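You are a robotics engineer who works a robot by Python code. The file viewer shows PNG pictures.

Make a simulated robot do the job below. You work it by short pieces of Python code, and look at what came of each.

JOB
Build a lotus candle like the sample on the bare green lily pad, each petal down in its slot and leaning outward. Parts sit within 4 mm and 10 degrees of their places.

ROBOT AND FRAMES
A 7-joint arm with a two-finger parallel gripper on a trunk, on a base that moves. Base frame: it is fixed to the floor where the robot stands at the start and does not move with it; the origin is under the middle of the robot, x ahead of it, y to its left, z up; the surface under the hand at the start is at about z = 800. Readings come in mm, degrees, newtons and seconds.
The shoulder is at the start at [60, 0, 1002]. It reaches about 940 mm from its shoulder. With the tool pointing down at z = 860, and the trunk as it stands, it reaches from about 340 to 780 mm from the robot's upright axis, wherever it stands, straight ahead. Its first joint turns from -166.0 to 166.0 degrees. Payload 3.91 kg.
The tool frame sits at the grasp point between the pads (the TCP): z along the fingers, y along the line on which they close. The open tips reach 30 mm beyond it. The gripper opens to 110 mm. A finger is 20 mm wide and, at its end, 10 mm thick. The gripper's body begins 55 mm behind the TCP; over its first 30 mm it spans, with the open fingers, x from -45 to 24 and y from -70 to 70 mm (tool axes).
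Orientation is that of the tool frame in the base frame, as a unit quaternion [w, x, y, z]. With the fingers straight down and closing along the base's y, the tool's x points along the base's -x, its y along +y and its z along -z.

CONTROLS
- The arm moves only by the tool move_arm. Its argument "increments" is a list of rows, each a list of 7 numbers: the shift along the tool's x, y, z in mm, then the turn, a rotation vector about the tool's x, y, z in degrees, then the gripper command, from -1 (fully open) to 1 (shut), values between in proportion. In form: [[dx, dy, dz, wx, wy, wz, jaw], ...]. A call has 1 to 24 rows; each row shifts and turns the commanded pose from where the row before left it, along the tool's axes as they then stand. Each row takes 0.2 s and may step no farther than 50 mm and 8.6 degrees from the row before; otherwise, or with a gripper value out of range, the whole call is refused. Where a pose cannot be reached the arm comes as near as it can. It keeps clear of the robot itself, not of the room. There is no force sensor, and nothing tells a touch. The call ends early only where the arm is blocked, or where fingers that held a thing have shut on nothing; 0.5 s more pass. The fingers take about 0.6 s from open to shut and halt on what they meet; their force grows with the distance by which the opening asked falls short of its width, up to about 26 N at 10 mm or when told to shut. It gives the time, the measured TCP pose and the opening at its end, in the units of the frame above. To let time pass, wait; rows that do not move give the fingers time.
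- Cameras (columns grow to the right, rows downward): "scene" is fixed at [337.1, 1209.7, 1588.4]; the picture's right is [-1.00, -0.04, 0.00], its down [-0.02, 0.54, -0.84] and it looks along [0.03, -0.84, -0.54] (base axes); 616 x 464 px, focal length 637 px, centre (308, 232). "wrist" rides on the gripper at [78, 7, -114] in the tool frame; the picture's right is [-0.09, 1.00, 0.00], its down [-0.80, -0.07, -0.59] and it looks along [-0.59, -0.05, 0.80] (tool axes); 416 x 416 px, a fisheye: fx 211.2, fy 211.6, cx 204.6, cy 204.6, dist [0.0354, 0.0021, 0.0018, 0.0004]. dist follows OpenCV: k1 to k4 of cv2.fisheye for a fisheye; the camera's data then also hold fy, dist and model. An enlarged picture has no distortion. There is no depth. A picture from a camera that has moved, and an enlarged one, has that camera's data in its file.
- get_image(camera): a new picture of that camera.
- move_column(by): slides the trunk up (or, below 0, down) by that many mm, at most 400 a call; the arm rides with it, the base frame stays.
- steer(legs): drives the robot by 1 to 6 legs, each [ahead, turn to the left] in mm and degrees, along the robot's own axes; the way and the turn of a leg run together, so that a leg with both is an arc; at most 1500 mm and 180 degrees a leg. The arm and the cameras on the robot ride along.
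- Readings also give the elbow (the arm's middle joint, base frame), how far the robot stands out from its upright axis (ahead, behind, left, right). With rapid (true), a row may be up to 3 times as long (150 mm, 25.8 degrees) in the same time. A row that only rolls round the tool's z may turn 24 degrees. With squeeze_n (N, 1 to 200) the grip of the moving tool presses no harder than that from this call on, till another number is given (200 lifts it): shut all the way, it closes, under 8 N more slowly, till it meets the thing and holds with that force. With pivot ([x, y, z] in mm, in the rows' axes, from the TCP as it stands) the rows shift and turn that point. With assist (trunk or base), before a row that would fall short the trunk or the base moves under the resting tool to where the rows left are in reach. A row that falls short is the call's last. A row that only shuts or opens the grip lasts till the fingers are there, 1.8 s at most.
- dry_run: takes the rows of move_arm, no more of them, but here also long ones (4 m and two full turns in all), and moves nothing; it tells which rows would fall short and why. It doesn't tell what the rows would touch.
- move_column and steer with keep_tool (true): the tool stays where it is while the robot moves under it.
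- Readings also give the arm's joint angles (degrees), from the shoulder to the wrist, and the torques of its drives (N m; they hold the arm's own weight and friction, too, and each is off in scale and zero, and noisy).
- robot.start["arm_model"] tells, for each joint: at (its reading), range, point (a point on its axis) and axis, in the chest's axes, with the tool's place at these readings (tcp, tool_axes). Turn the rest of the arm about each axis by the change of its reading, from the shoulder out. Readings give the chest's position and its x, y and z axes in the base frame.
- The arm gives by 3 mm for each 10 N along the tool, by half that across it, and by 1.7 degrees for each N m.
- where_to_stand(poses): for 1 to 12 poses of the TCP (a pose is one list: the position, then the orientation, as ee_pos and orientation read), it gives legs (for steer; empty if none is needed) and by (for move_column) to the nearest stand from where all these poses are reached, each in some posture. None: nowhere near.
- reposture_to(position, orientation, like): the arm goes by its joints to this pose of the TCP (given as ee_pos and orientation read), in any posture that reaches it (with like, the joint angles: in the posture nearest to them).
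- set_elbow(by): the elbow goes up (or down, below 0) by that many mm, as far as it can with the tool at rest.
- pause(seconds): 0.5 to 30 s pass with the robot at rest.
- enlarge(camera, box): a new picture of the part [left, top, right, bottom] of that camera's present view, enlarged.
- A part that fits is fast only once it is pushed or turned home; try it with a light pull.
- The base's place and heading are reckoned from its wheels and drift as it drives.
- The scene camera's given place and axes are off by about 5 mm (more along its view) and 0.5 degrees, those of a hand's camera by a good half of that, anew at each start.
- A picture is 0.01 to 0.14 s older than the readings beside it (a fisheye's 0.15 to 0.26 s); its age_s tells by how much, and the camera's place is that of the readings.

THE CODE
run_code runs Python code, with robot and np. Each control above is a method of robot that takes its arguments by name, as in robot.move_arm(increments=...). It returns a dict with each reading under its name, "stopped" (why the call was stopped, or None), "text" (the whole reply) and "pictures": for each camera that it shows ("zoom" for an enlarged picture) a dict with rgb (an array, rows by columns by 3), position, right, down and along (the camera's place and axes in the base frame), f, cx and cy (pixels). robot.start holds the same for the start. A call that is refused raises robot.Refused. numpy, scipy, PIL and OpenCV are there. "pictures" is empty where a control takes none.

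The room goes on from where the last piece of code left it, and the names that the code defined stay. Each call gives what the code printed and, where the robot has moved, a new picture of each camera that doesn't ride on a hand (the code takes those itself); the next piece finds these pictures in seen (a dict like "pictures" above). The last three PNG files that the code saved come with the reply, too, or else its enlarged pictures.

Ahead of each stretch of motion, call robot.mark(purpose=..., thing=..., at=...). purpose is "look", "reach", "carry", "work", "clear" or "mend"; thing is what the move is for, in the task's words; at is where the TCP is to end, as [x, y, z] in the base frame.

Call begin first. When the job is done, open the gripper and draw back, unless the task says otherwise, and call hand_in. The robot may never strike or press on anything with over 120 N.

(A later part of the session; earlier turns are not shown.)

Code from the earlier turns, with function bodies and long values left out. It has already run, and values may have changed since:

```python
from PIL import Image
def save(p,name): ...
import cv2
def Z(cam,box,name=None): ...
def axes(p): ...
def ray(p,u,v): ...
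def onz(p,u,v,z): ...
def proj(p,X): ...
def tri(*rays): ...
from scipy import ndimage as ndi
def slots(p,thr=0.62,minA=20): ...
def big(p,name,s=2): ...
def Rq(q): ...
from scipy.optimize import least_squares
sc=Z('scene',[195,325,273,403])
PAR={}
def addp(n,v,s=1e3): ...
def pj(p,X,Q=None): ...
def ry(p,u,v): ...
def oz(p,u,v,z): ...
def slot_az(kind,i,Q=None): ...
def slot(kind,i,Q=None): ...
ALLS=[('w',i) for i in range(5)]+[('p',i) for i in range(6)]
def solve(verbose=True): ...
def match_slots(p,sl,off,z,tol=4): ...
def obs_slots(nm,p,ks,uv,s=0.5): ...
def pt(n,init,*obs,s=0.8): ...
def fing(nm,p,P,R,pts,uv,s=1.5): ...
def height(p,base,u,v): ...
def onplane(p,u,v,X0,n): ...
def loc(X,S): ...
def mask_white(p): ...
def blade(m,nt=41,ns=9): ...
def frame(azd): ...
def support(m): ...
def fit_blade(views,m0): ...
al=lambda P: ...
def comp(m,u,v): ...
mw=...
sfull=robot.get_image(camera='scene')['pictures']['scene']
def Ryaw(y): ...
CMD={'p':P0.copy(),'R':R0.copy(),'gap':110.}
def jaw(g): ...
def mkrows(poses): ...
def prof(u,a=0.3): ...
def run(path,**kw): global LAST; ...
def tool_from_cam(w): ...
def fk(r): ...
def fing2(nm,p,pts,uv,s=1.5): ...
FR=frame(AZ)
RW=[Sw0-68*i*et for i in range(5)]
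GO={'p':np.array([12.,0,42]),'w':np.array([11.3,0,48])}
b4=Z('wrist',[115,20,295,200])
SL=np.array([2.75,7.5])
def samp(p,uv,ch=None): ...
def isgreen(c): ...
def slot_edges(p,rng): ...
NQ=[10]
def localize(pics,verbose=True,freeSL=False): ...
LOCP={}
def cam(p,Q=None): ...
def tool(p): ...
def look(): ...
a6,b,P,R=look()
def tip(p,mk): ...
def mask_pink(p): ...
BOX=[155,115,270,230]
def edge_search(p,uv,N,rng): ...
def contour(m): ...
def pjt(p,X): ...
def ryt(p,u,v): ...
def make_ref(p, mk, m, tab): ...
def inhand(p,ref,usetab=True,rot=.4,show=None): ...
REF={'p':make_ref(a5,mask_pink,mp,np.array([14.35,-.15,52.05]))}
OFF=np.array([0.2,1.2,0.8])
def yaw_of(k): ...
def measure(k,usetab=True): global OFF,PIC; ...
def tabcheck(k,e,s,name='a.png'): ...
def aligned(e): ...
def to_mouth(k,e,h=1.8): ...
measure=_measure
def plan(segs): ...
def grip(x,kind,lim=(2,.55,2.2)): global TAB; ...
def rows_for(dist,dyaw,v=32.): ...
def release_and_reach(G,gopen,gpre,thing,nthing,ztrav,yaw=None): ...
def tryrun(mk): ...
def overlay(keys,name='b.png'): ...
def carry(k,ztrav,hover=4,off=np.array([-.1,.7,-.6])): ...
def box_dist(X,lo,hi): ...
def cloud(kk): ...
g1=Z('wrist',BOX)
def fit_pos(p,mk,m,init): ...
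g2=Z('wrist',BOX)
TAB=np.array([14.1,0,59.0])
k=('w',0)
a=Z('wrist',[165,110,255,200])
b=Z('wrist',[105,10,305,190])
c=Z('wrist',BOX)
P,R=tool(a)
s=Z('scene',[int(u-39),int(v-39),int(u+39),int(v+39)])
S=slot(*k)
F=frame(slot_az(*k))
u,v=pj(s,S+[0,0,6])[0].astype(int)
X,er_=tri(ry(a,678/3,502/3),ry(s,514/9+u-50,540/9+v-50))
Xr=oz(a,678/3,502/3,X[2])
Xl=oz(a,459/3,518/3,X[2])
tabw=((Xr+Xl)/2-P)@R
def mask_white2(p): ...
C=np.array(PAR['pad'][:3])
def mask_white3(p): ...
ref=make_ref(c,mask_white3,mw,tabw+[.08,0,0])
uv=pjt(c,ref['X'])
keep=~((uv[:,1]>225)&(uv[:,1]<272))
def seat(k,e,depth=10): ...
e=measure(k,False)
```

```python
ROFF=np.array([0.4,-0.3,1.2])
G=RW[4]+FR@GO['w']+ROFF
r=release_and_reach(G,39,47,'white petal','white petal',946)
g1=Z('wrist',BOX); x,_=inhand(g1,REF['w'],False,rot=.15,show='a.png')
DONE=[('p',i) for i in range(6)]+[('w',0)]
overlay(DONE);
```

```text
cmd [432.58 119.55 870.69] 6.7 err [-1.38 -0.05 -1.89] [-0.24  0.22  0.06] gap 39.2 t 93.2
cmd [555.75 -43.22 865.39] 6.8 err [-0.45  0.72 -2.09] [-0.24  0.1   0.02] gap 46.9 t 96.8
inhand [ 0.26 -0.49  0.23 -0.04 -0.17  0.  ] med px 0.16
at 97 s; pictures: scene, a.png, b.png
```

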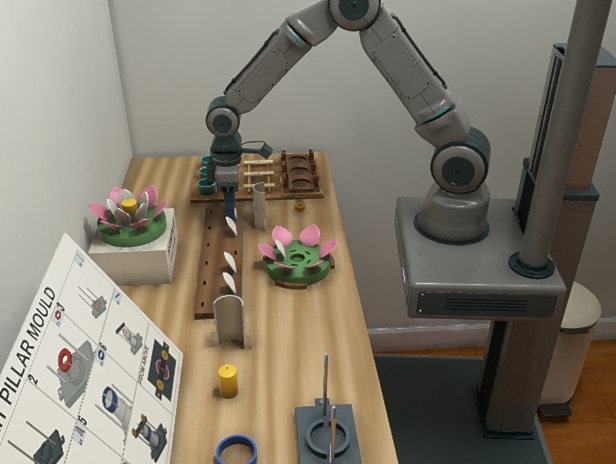

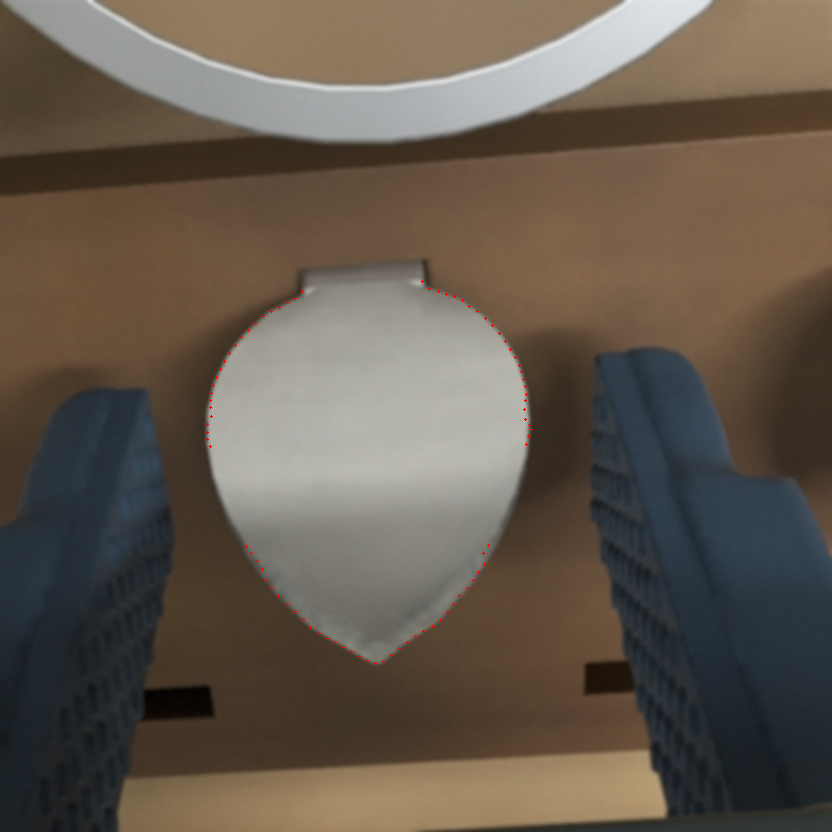

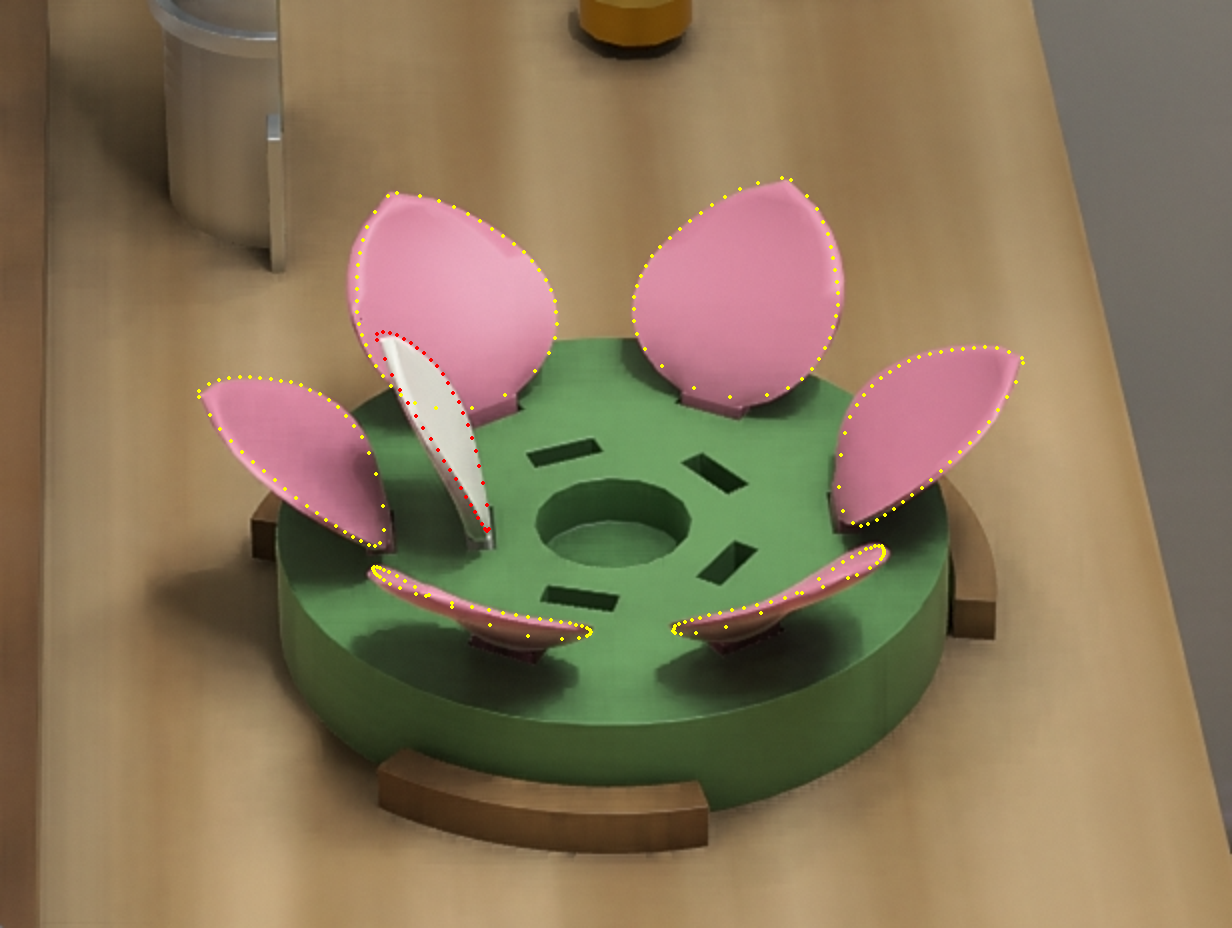

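```python
WL=(.8,.55,1.5)
r=grip(x,'w',WL); assert 31<r['finger_gap']<35
k=('w',4); r=carry(k,972,off=np.array([.2,.5,-.2])); e=measure(k); tabcheck(k,e,PIC[3],'c.png')
```

```text
cmd [555.75 -43.22 865.39] 6.8 err [-0.25  0.62 -2.49] [-0.36  0.21  0.02] gap 33.3 t 98.3
inhand [ 0.23 -0.04  0.23  0.44 -0.02 -0.01] med px 0.14
cmd [410.9   79.3  885.09] -65.3 err [-1.1  -0.5  -1.89] [0.   0.   0.04] gap 33.3 t 102.8
loc [-0.46  1.02  0.32  0.   -0.59  0.16  0.25  0.15  0.24] n [29, 69, 29] med 0.060
tool-cmd [-0.28  0.5  -1.43] [ 0.11 -0.58  0.16]
inhand [ 0.36 -0.02 -0.06  0.5  -0.68 -0.2 ] med px 0.12
tab off [0.21 0.04 2.88] yaw 0.35
at 103 s; pictures: scene, a.png, b.png, c.png
```

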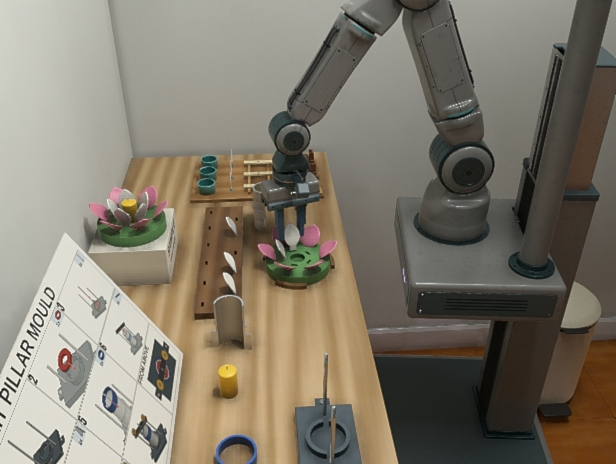

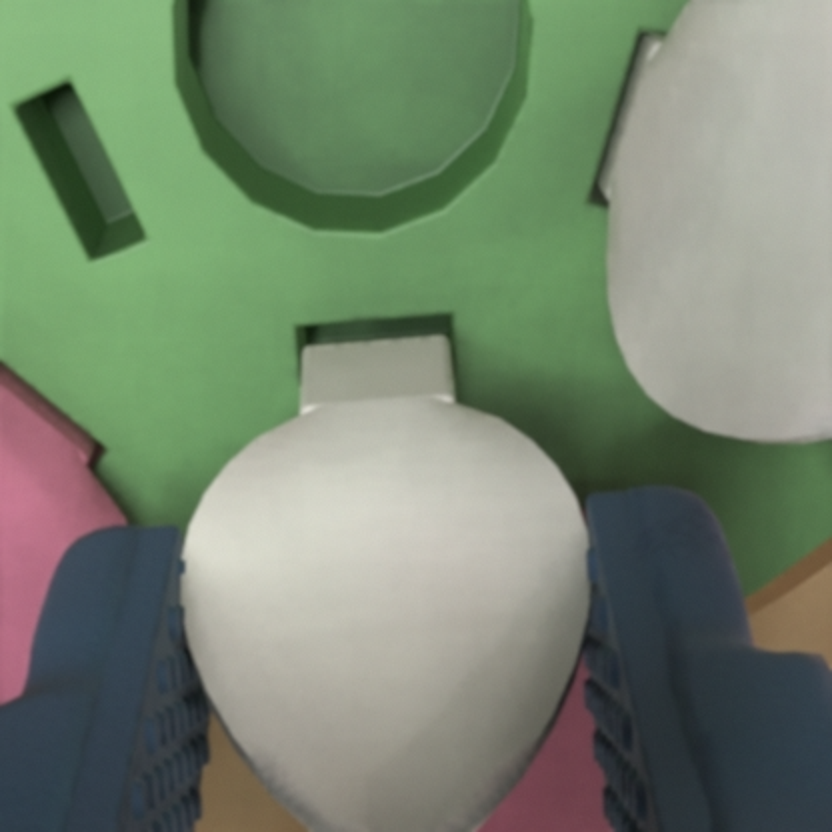

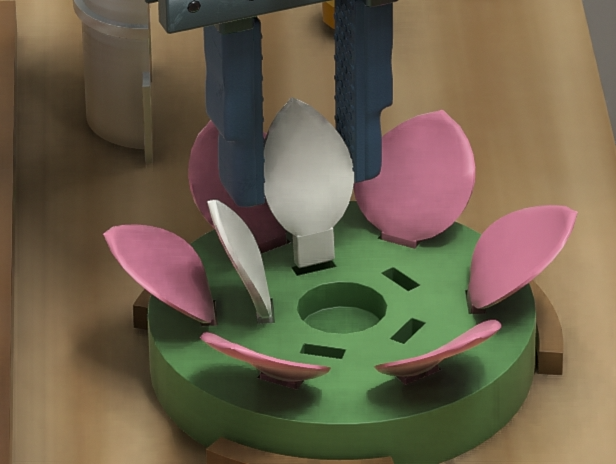

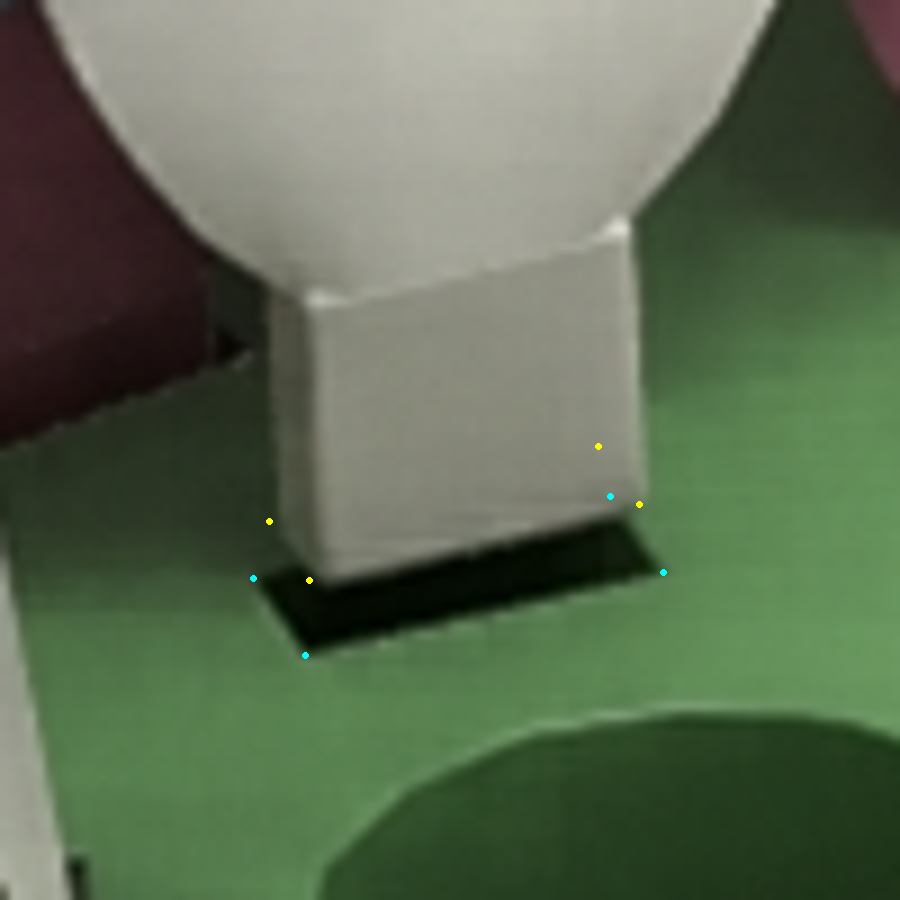

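```python
e[0]=.1; e[1]=-.1
seat(k,e); e=measure(k,False)
```

```text
cmd [410.9   79.52 872.21] -65.3 err [-1.6   0.58 -1.71] [-0.1   0.06  0.04] gap 33.3 t 104.3
loc [-0.81  1.76  0.15  0.01 -0.02  0.16  0.24  0.16  0.24] n [17, 60, 20] med 0.064
tool-cmd [-0.23  0.9  -1.73] [-0.02 -0.01  0.23]
inhand [ 0.27 -0.04  0.13  0.37 -0.32 -0.23] med px 0.18
tab off [ -0.58  -0.19 -10.38] yaw 0.46
at 104 s; pictures: scene, a.png, b.png
```

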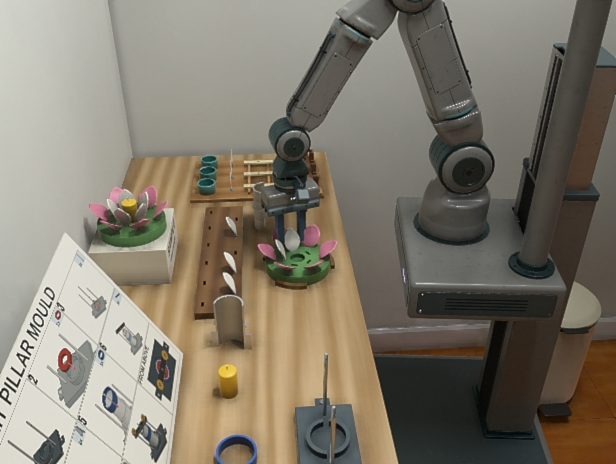

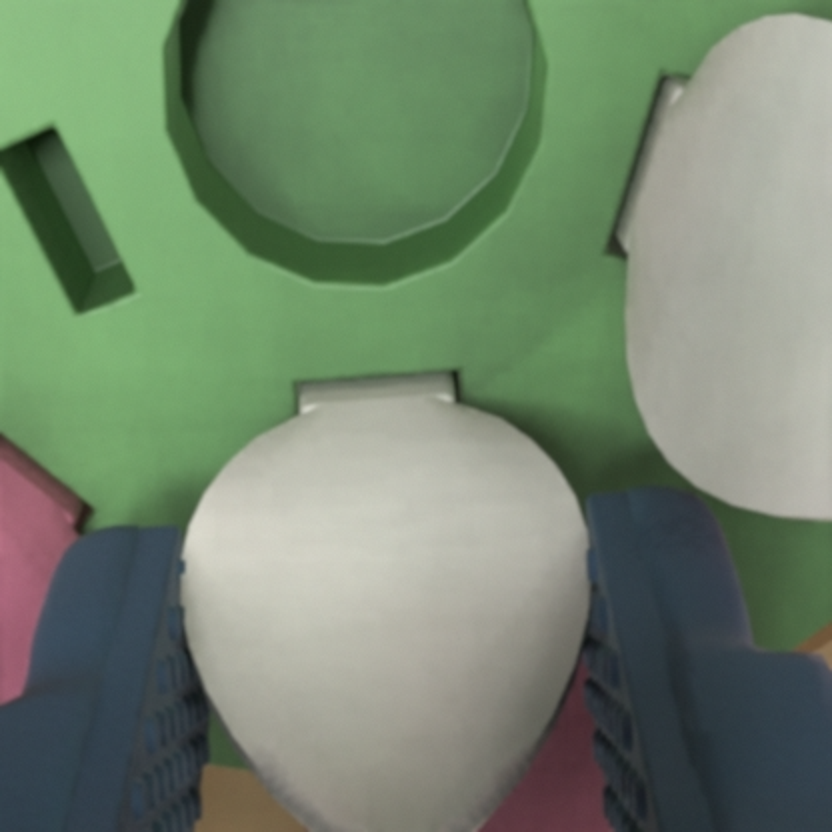

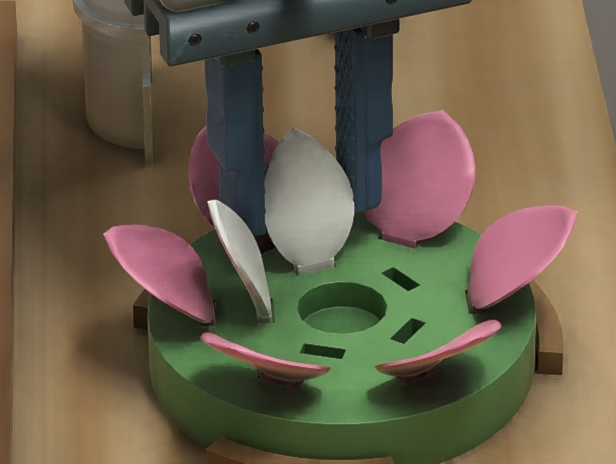

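```python
ROFF=np.array([0.4,-0.5,1.2])
G=RW[3]+FR@GO['w']+ROFF
r=release_and_reach(G,38.5,47,'white petal','white petal',926)
g1=Z('wrist',BOX); x,_=inhand(g1,REF['w'],False,rot=.15,show='a.png')
DONE+=[('w',4)]
overlay(DONE);
```

```text
cmd [410.9   79.52 872.21] -65.3 err [-0.2   0.28 -1.81] [-0.1   0.06  0.04] gap 38.8 t 104.9
cmd [547.76  24.11 865.39] 6.8 err [-0.06 -2.01 -0.39] [ 0.12 -0.11 -0.1 ] gap 46.7 t 109.0
inhand [ 0.69  1.31  2.17  0.06 -0.05 -0.02] med px 0.15
at 109 s; pictures: scene, a.png, b.png
```

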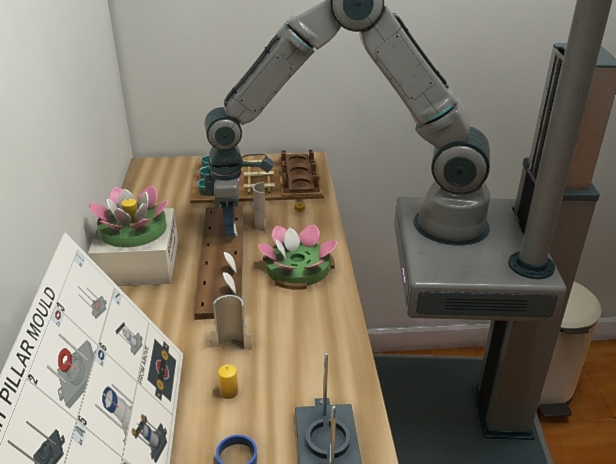

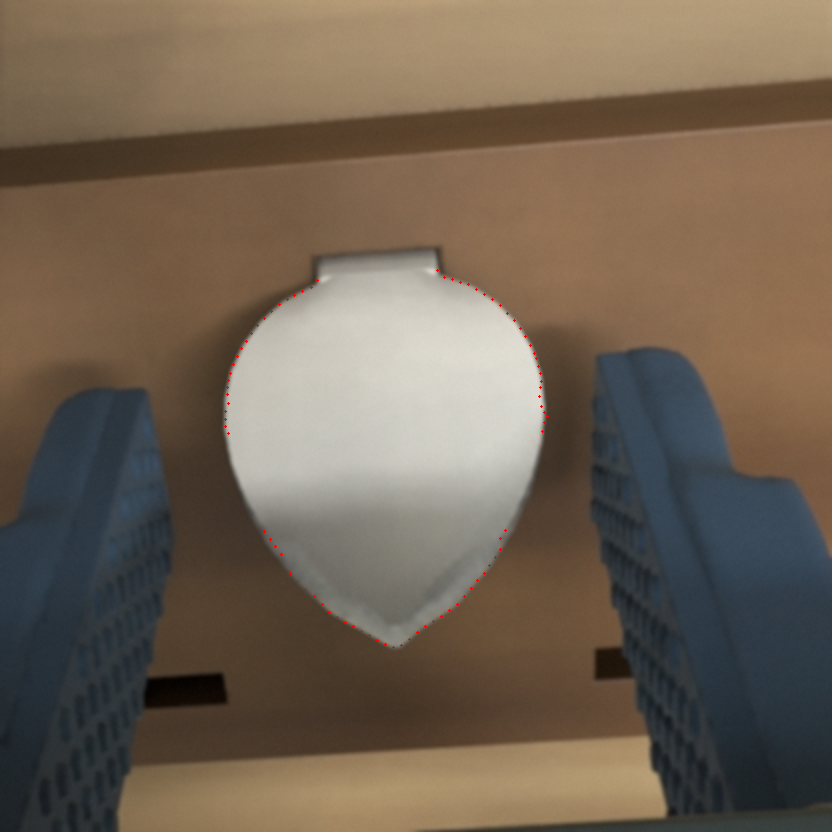

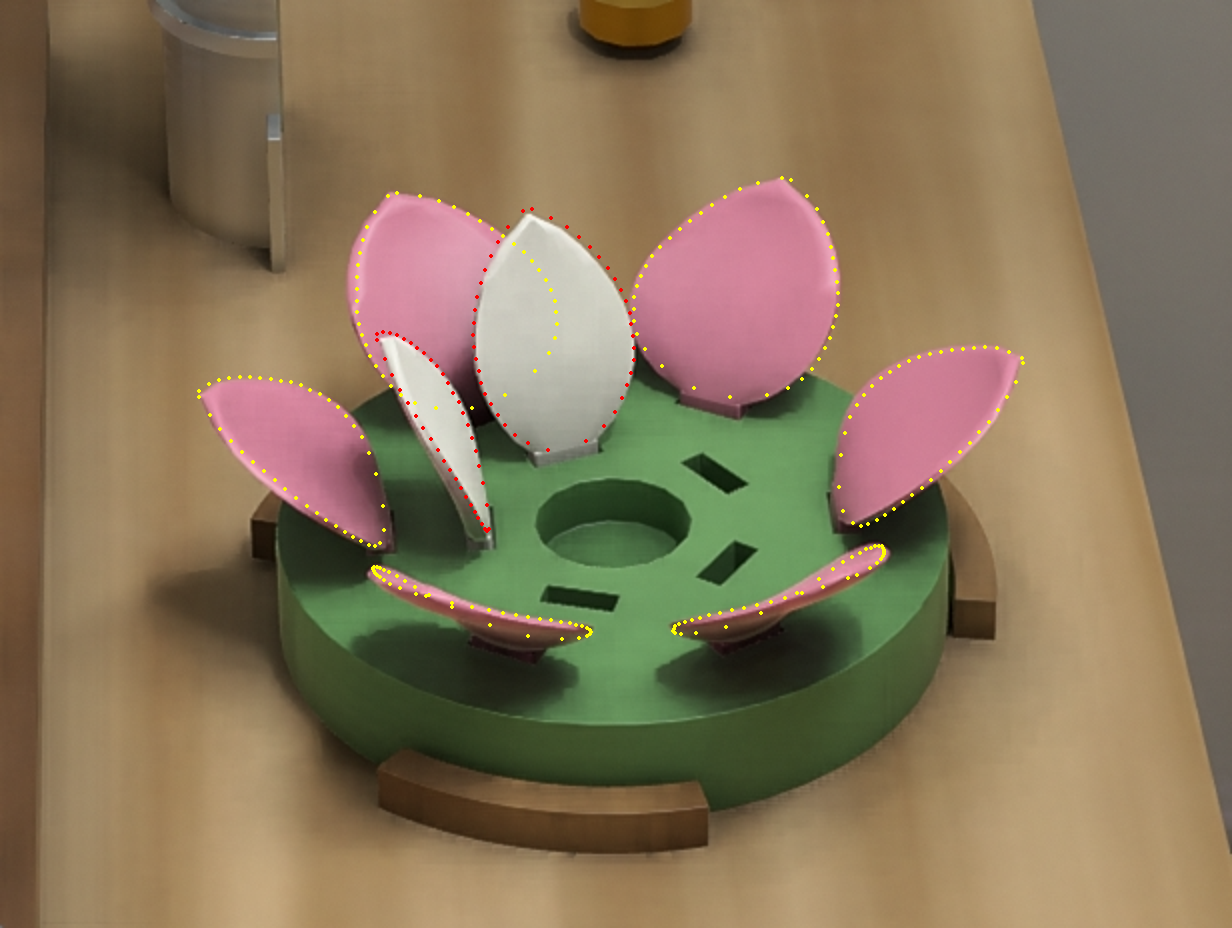

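```python
WT=np.array([0,0,1.2,0,0,0])
r=grip(x-WT,'w',WL); assert 31<r['finger_gap']<35
k=('w',3); r=carry(k,946,off=np.array([0,.7,-.6])); e=measure(k); tabcheck(k,e,PIC[3],'c.png'); print(r['joint angles'])
```

```text
cmd [546.92  25.33 864.42] 6.8 err [-1.12 -1.43 -0.52] [ 0.12 -0.11 -0.1 ] gap 32.8 t 110.4
inhand [-0.33 -0.01  1.75  0.4  -0.01 -0.01] med px 0.15
cmd [366.16  88.25 887.  ] -137.3 err [0.24 0.45 0.4 ] [ 0.11  0.04 -0.15] gap 32.8 t 116.8
loc [-0.5   0.42 -0.69 -0.01  0.02 -0.06  0.31  0.15  0.28] n [23, 42, 22] med 0.051
tool-cmd [1.46 0.35 0.07] [ 0.1   0.04 -0.05]
inhand [-0.31 -0.02  1.9   0.43 -0.22 -0.37] med px 0.28
tab off [-0.77  1.06  4.48] yaw 0.31
[-13.3, 9.8, 2.9, 138.3, -0.8, 32.0, 154.2]
at 117 s; pictures: scene, a.png, b.png, c.png
```

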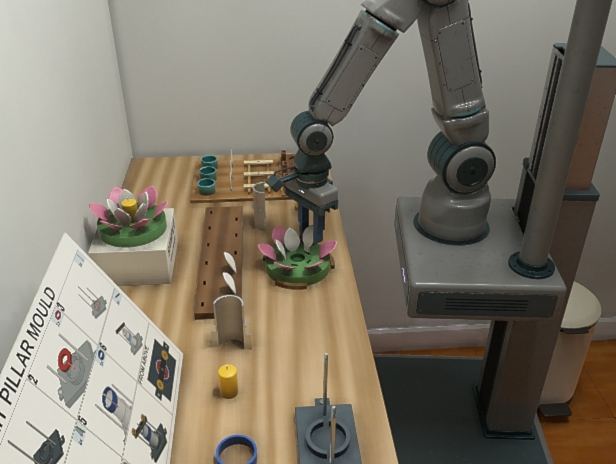

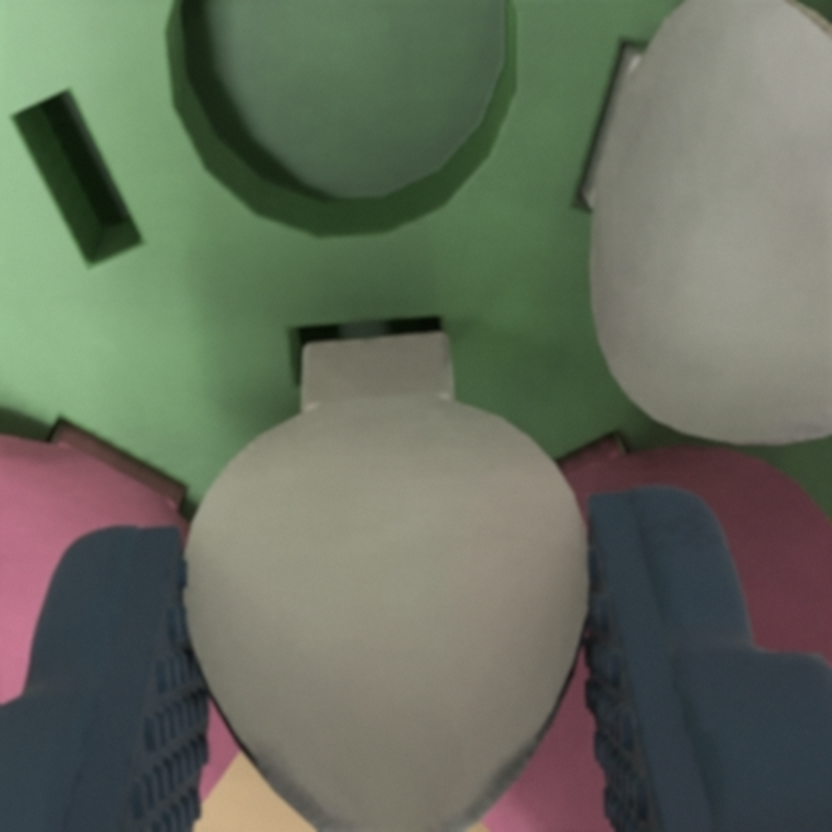

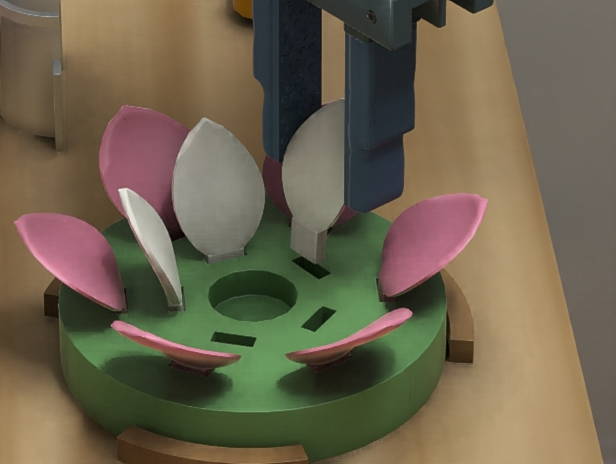

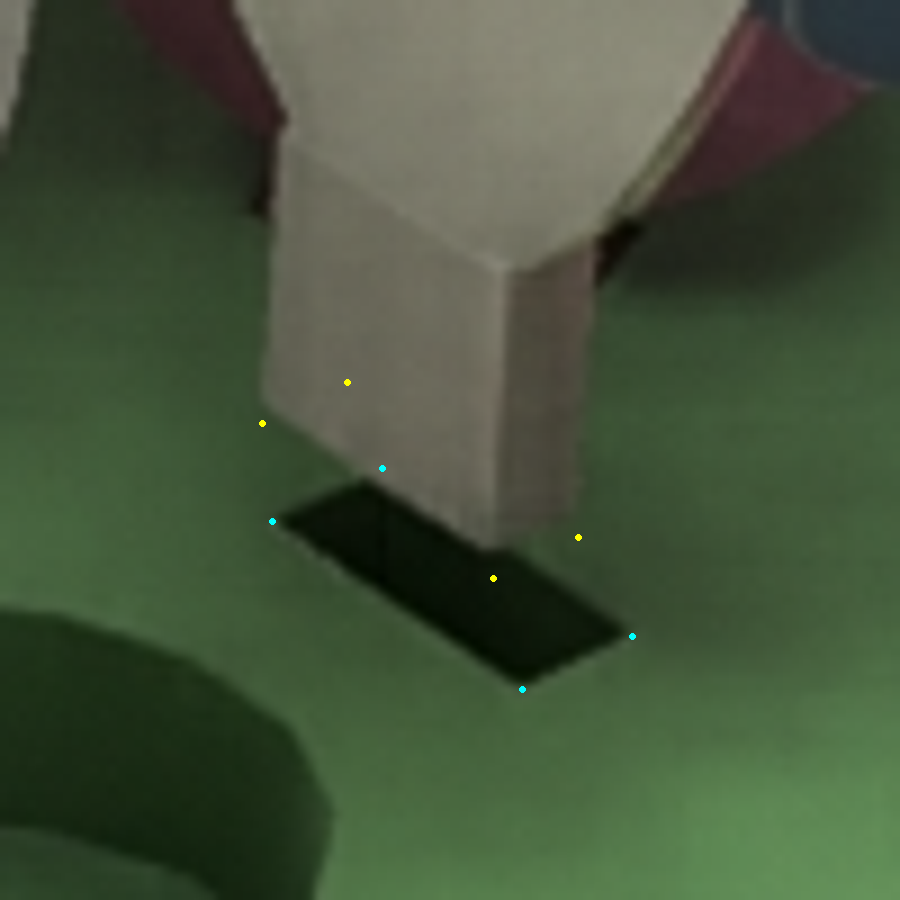

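```python
def edge_list():
    L=[]
    for kk in ALLS:
        F=frame(slot_az(*kk)); S=slot(*kk)
        for ax,sg in ((0,1),(0,-1),(1,1),(1,-1)):
            for t in (np.linspace(-6,6,7) if ax==0 else np.linspace(-1.5,1.5,3)):
                l=np.zeros(3); l[ax]=sg*SL[ax]; l[1-ax]=t; L.append((S+F@l,F[:,ax]*sg,0))
    for j in range(16):
        F=frame(PAR['pad'][6]+11.25+22.5*j)
        for t in (-1.6,0,1.6): L.append((PAR['pad'][:3]+F@[HOLE[0],t,0],F[:,0],1))
    return L
HOLE=[15.5]
def slot_edges2(p,rng,L):
    out=[]; s=np.linspace(rng,-rng,81); H,W=p['rgb'].shape[:2]
    for X,n,ish in L:
        uv=pj(p,X+s[:,None]*n)
        if uv.min()<2 or uv[:,0].max()>W-2 or uv[:,1].max()>H-2: continue
        c=samp(p,uv); g=c[:,1]
        if not isgreen(c).all(): continue
        o=g[:6].mean(); j=np.nonzero(g<.82*o)[0]
        if len(j)==0 or j[0]<8 or j[0]>70: continue
        j=j[0]; w=max(2,int(2.2/np.linalg.norm(uv[1]-uv[0])))
        lo=g[j:j+w+1].min(); hi=g[max(0,j-w):j].max(); mid=(lo+hi)/2
        if lo>.75*o: continue
        j0=max(0,j-w); jj=j0+np.nonzero(g[j0:]<mid)[0][0]; f=(g[jj-1]-mid)/(g[jj-1]-g[jj])
        out.append((uv[jj-1]+f*(uv[jj]-uv[jj-1]),X,n,ish))
    return out
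L=edge_list()
for p in (b4,a6,a):
    E=slot_edges2(p,1.5,L); d=np.array([(oz(p,*q[0],PAR['pad'][2])-q[1])@q[2] for q in E]); ish=np.array([q[3] for q in E])==1
    print('slots',np.median(d[~ish]).round(2),'hole',np.median(d[ish]).round(2),d[ish].std().round(2),ish.sum())
    if p is b4: dh=np.median(d[ish])-np.median(d[~ish])
HOLE[0]+=dh; print(HOLE)
def localize(pics,verbose=True):
    NQ[0]+=1; key='z%d'%NQ[0]; LOCP[key]=np.zeros(6); L=edge_list()
    for p in pics: p['pose']=key
    for rng in (2.6,1.8,1.5):
        D=[]
        for p in pics:
            e=slot_edges2(p,rng,L)
            if e: D.append((p,)+tuple(np.array([x[i] for x in e]) for i in range(3)))
        b0=np.array([.23 if d[0]['f']>500 else .16 for d in D])
        def res(x):
            LOCP[key]=x[:6]; r=[x[:6]/np.array([1,1,1,.15,.15,.15]),(x[6:]-b0)/.04]
            for i,(p,uv,S,N) in enumerate(D):
                o,A=cam(p); d=np.c_[(uv[:,0]-p['cx'])/p['f'],(uv[:,1]-p['cy'])/p['f'],np.ones(len(uv))]@A.T
                X=o+d*((PAR['pad'][2]-o[2])/d[:,2])[:,None]; r.append((((X-S)*N).sum(1)-x[6+i])/.12)
            return np.concatenate(r)
        S=least_squares(res,np.r_[LOCP[key],b0],loss='cauchy' if rng<2 else 'soft_l1',f_scale=1); f=res(S.x)
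    if verbose: print('loc',S.x,'n',[len(d[1]) for d in D],'med %.3f'%(np.median(abs(f[6+len(D):]))*.12))
e=measure(k)
if np.linalg.norm(e-[-.9,1.05,5.1])<1.2:
    to_mouth(k,e,2.2); e=measure(k); tabcheck(k,e,PIC[3],'c.png')
```

```text
slots 0.16 hole 0.06 0.06 48
slots 0.21 hole 0.15 0.02 7
slots 0.26 hole 0.13 0.03 26
[np.float64(15.39730286458877)]
loc [-0.58  0.41 -0.62 -0.02 -0.01 -0.08  0.3   0.16  0.28] n [46, 85, 47] med 0.055
tool-cmd [1.43 0.34 0.11] [ 0.09  0.01 -0.07]
inhand [-0.31 -0.02  1.88  0.4  -0.22 -0.35] med px 0.28
tab off [-0.76  1.09  4.54] yaw 0.28
cmd [364.86  88.53 884.66] -137.3 err [-0.66  0.47  1.34] [ 0.06  0.15 -0.15] gap 32.8 t 117.7
loc [-0.19 -0.02 -0.91  0.01 -0.04  0.12  0.29  0.16  0.27] n [52, 88, 51] med 0.050
tool-cmd [ 0.41  0.12 -0.02] [ 0.15  0.07 -0.04]
inhand [-0.29 -0.02  1.86  0.36 -0.23 -0.33] med px 0.25
tab off [ 0.89 -0.59  2.09] yaw 0.28
at 118 s; pictures: scene, a.png, b.png, c.png
```

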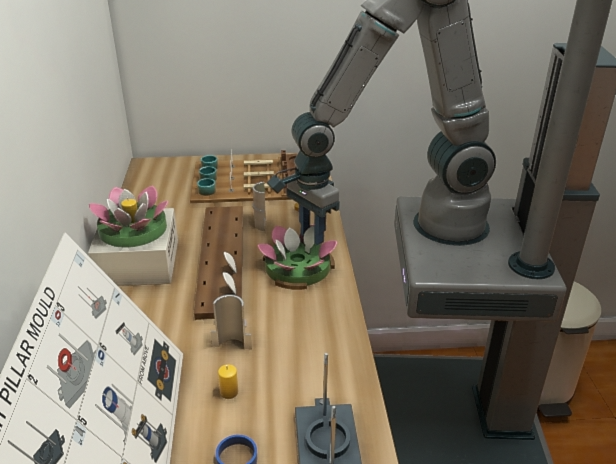

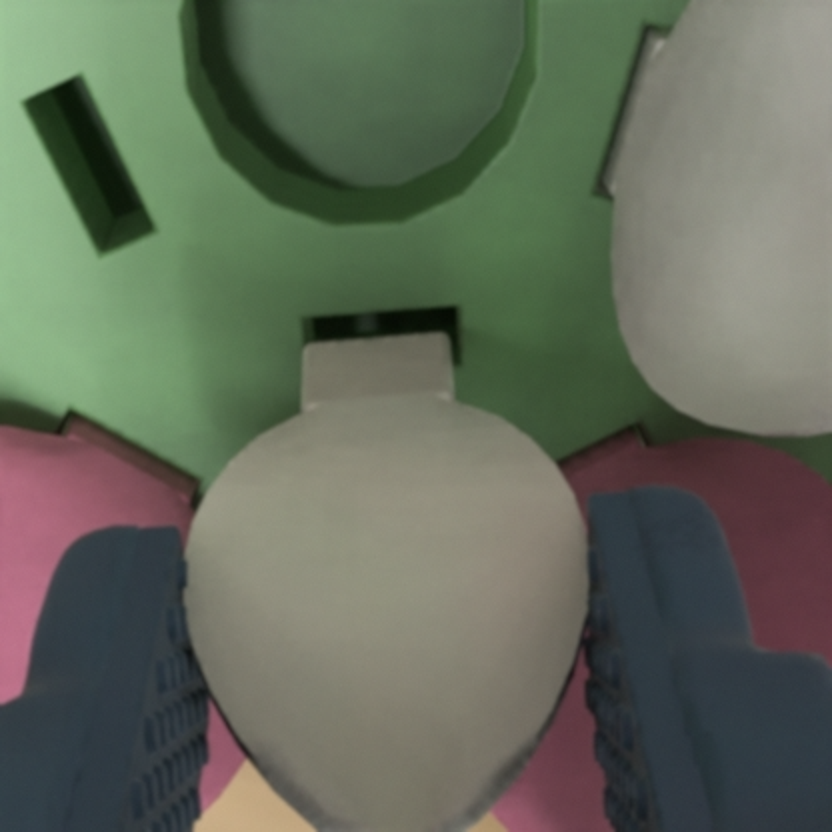

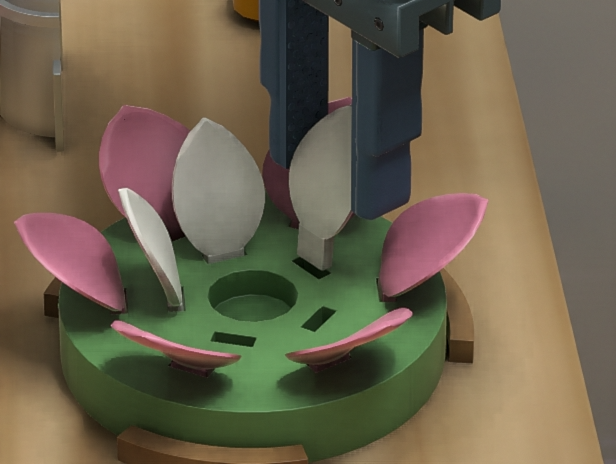

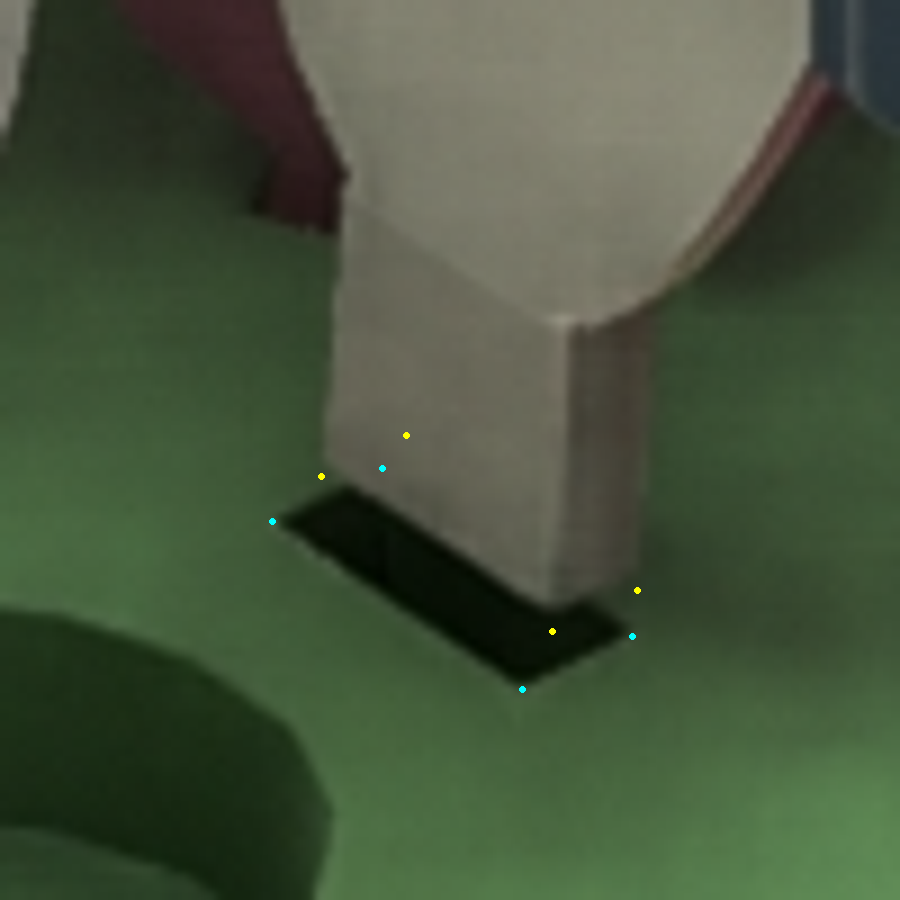

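```python
def enter(k,e,depth=2.):
    F=frame(slot_az(*k)); return run(plan([(-F@[e[0],e[1],0],0,0,0,1),([0,0,-depth-e[2]],0,0,0.8,3)]))
enter(k,np.array([.55,-.85,3.0])); e=measure(k,False); tabcheck(k,e,PIC[3],'c.png')
if e[2]<-1.8 and abs(e[0])<.9 and abs(e[1])<.7:
    run(plan([([0,0,-10.2-e[2]],0,0,0,3)])); e=measure(k,False)
```

```text
cmd [365.84  88.28 879.66] -137.3 err [-1.14 -0.28 -0.26] [ 0.11  0.04 -0.15] gap 32.8 t 118.8
loc [-0.35  0.82  0.46 -0.02 -0.01  0.06  0.3   0.18  0.29] n [44, 81, 44] med 0.057
tool-cmd [ 0.04  0.63 -1.16] [ 0.09 -0.08 -0.07]
inhand [-0.22  0.    1.7   0.36 -0.31 -0.22] med px 0.22
tab off [ 0.17 -0.17 -3.9 ] yaw 0.15
cmd [365.84  88.28 873.36] -137.3 err [-0.24  0.92 -0.46] [ 0.11  0.04 -0.15] gap 32.8 t 119.9
loc [-1.95  1.45 -0.31 -0.05 -0.01  0.05  0.3   0.19  0.28] n [42, 83, 42] med 0.056
tool-cmd [ 0.16  0.48 -0.44] [ 0.17 -0.03 -0.04]
inhand [-0.09  0.01  1.51  0.45  0.53 -0.29] med px 0.25
tab off [-0.46 -0.14 -9.09] yaw 0.25
at 120 s; pictures: scene, c.png, a.png, b.png
```

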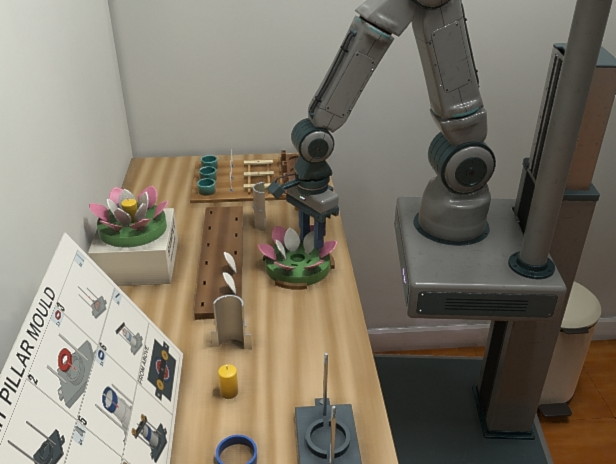

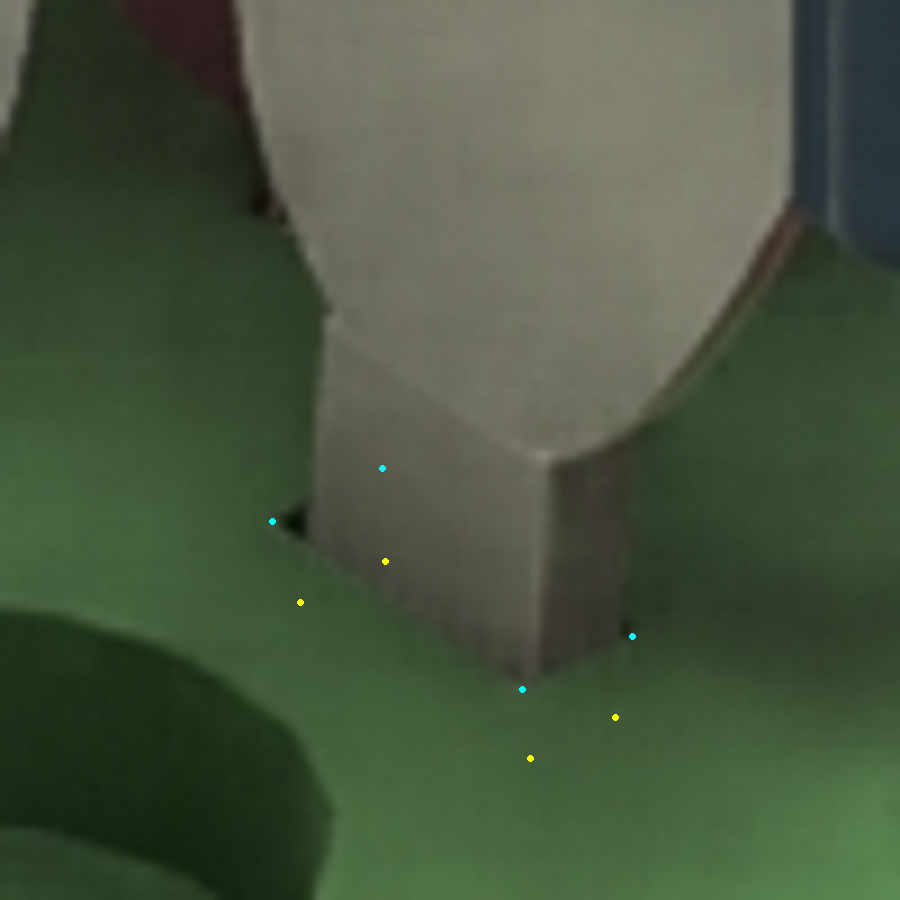

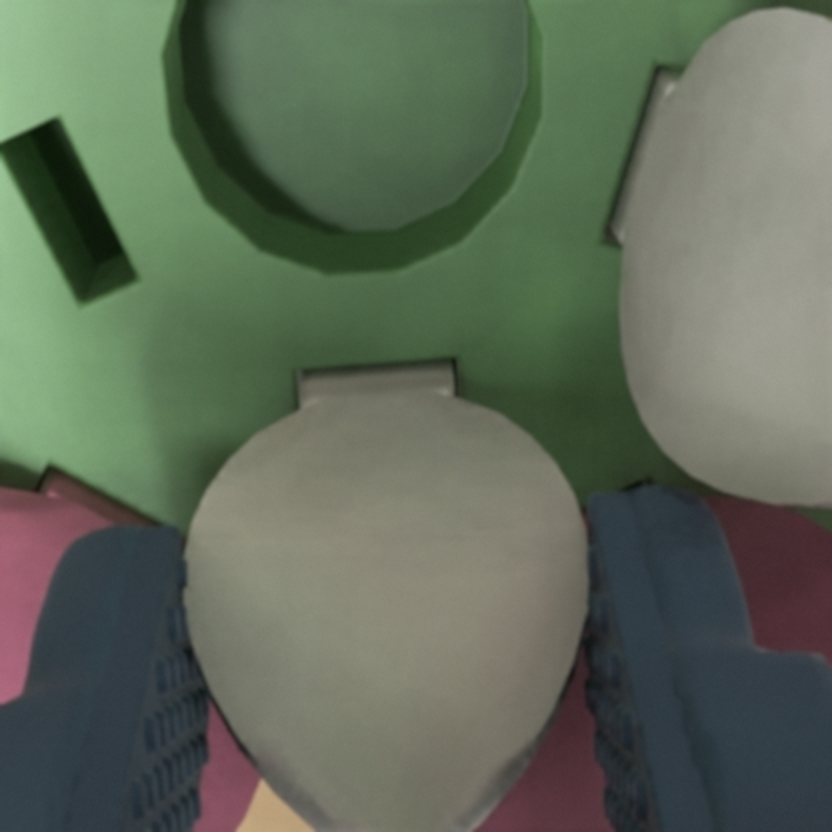

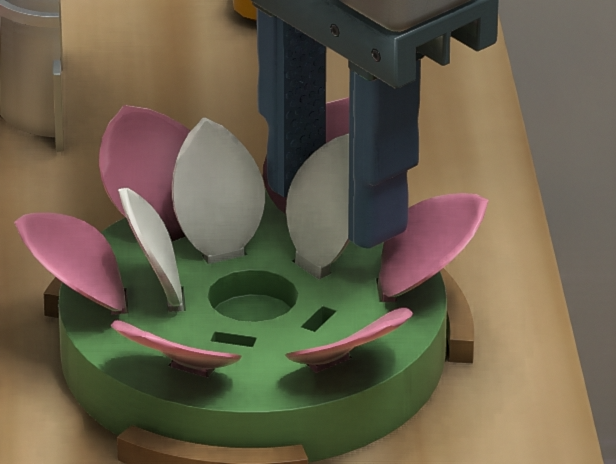

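```python
ROFF=np.array([0.1,-0.3,1.3])
G=RW[1]+FR@GO['w']+ROFF
r=release_and_reach(G,38.5,47,'white petal','white petal',926)
g1=Z('wrist',BOX); x,_=inhand(g1,REF['w'],False,rot=.15,show='a.png')
DONE+=[('w',3)]
overlay(DONE);
```

```text
cmd [365.84  88.28 873.36] -137.3 err [-0.84  1.22 -1.66] [-0.08  0.21 -0.04] gap 37.9 t 120.5
cmd [531.47 159.37 865.49] 6.8 err [-1.77 -0.97 -1.19] [-0.01  0.23 -0.33] gap 47.1 t 126.8
inhand [-0.97 -0.08  1.01  0.01 -0.22 -0.04] med px 0.15
at 127 s; pictures: scene, a.png, b.png
```

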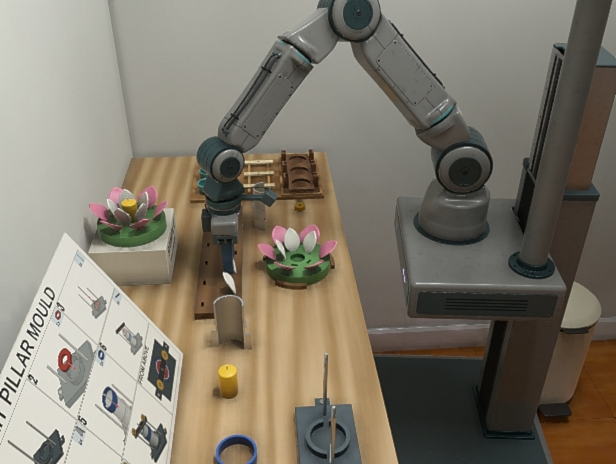

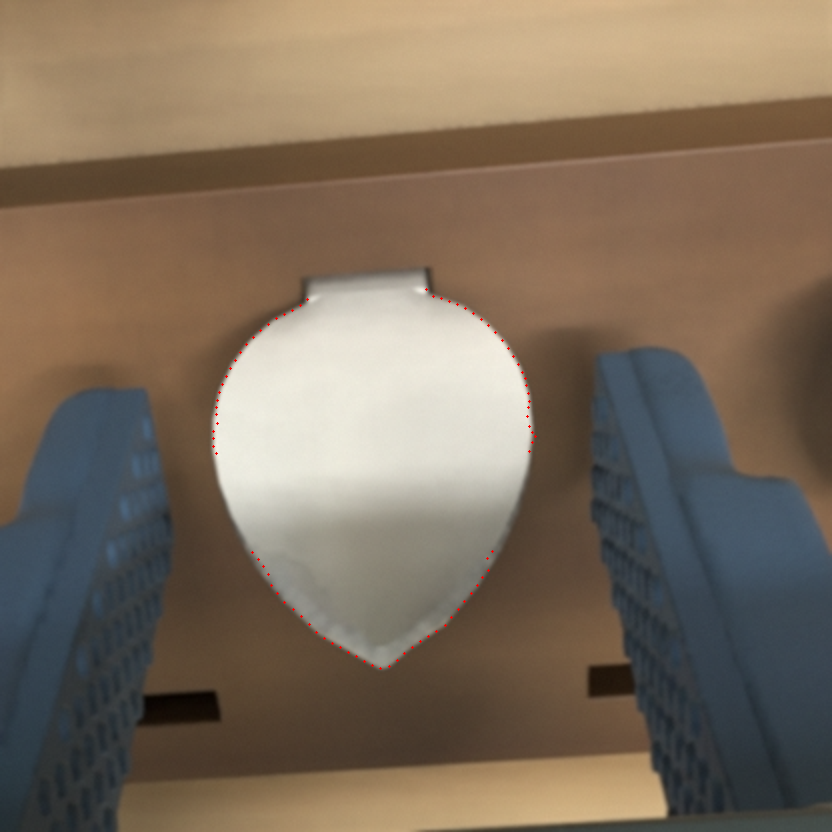

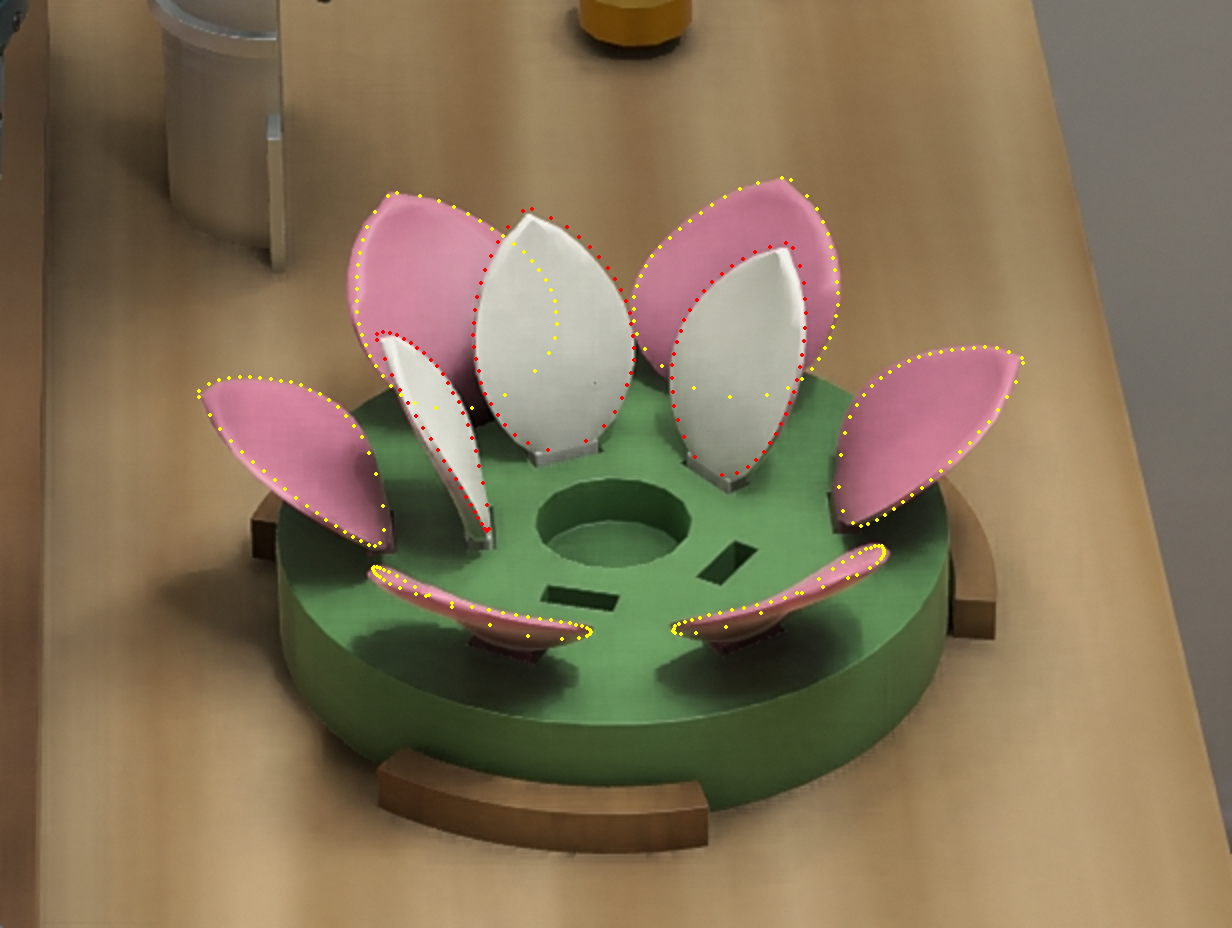

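```python
r=grip((x-WT)*.8,'w',(.6,.55,1.5)); assert 31<r['finger_gap']<35
k=('w',2); r=carry(k,946,off=np.array([0.1,.7,-.6])); e=measure(k); tabcheck(k,e,PIC[3],'c.png')
def predicted(k,e,mean=np.array([.1,.7,-.5])): return e+(.6*(mean-OFF))@frame(slot_az(*k))
print('pred',predicted(k,e))
```

```text
cmd [532.25 159.4  865.64] 6.8 err [-1.65  0.3  -1.54] [-0.13  0.22  0.13] gap 33.0 t 128.2
inhand [-0.03 -0.02  1.91  0.51 -0.04 -0.01] med px 0.17
cmd [360.21 133.48 887.17] 150.7 err [-1.41 -0.28 -0.57] [-0.25 -0.05 -0.37] gap 33.0 t 134.6
loc [1.56 1.56 0.61 0.04 0.86 0.11 0.23 0.08 0.22] n [49, 79, 50] med 0.050
tool-cmd [ 0.17  0.68 -0.24] [-0.25  0.81 -0.3 ]
inhand [ 0.03 -0.04  1.87  0.68 -0.8  -0.19] med px 0.33
tab off [0.94 0.54 4.1 ] yaw -0.11
pred [0.98 0.55 3.94]
at 135 s; pictures: scene, a.png, b.png, c.png
```

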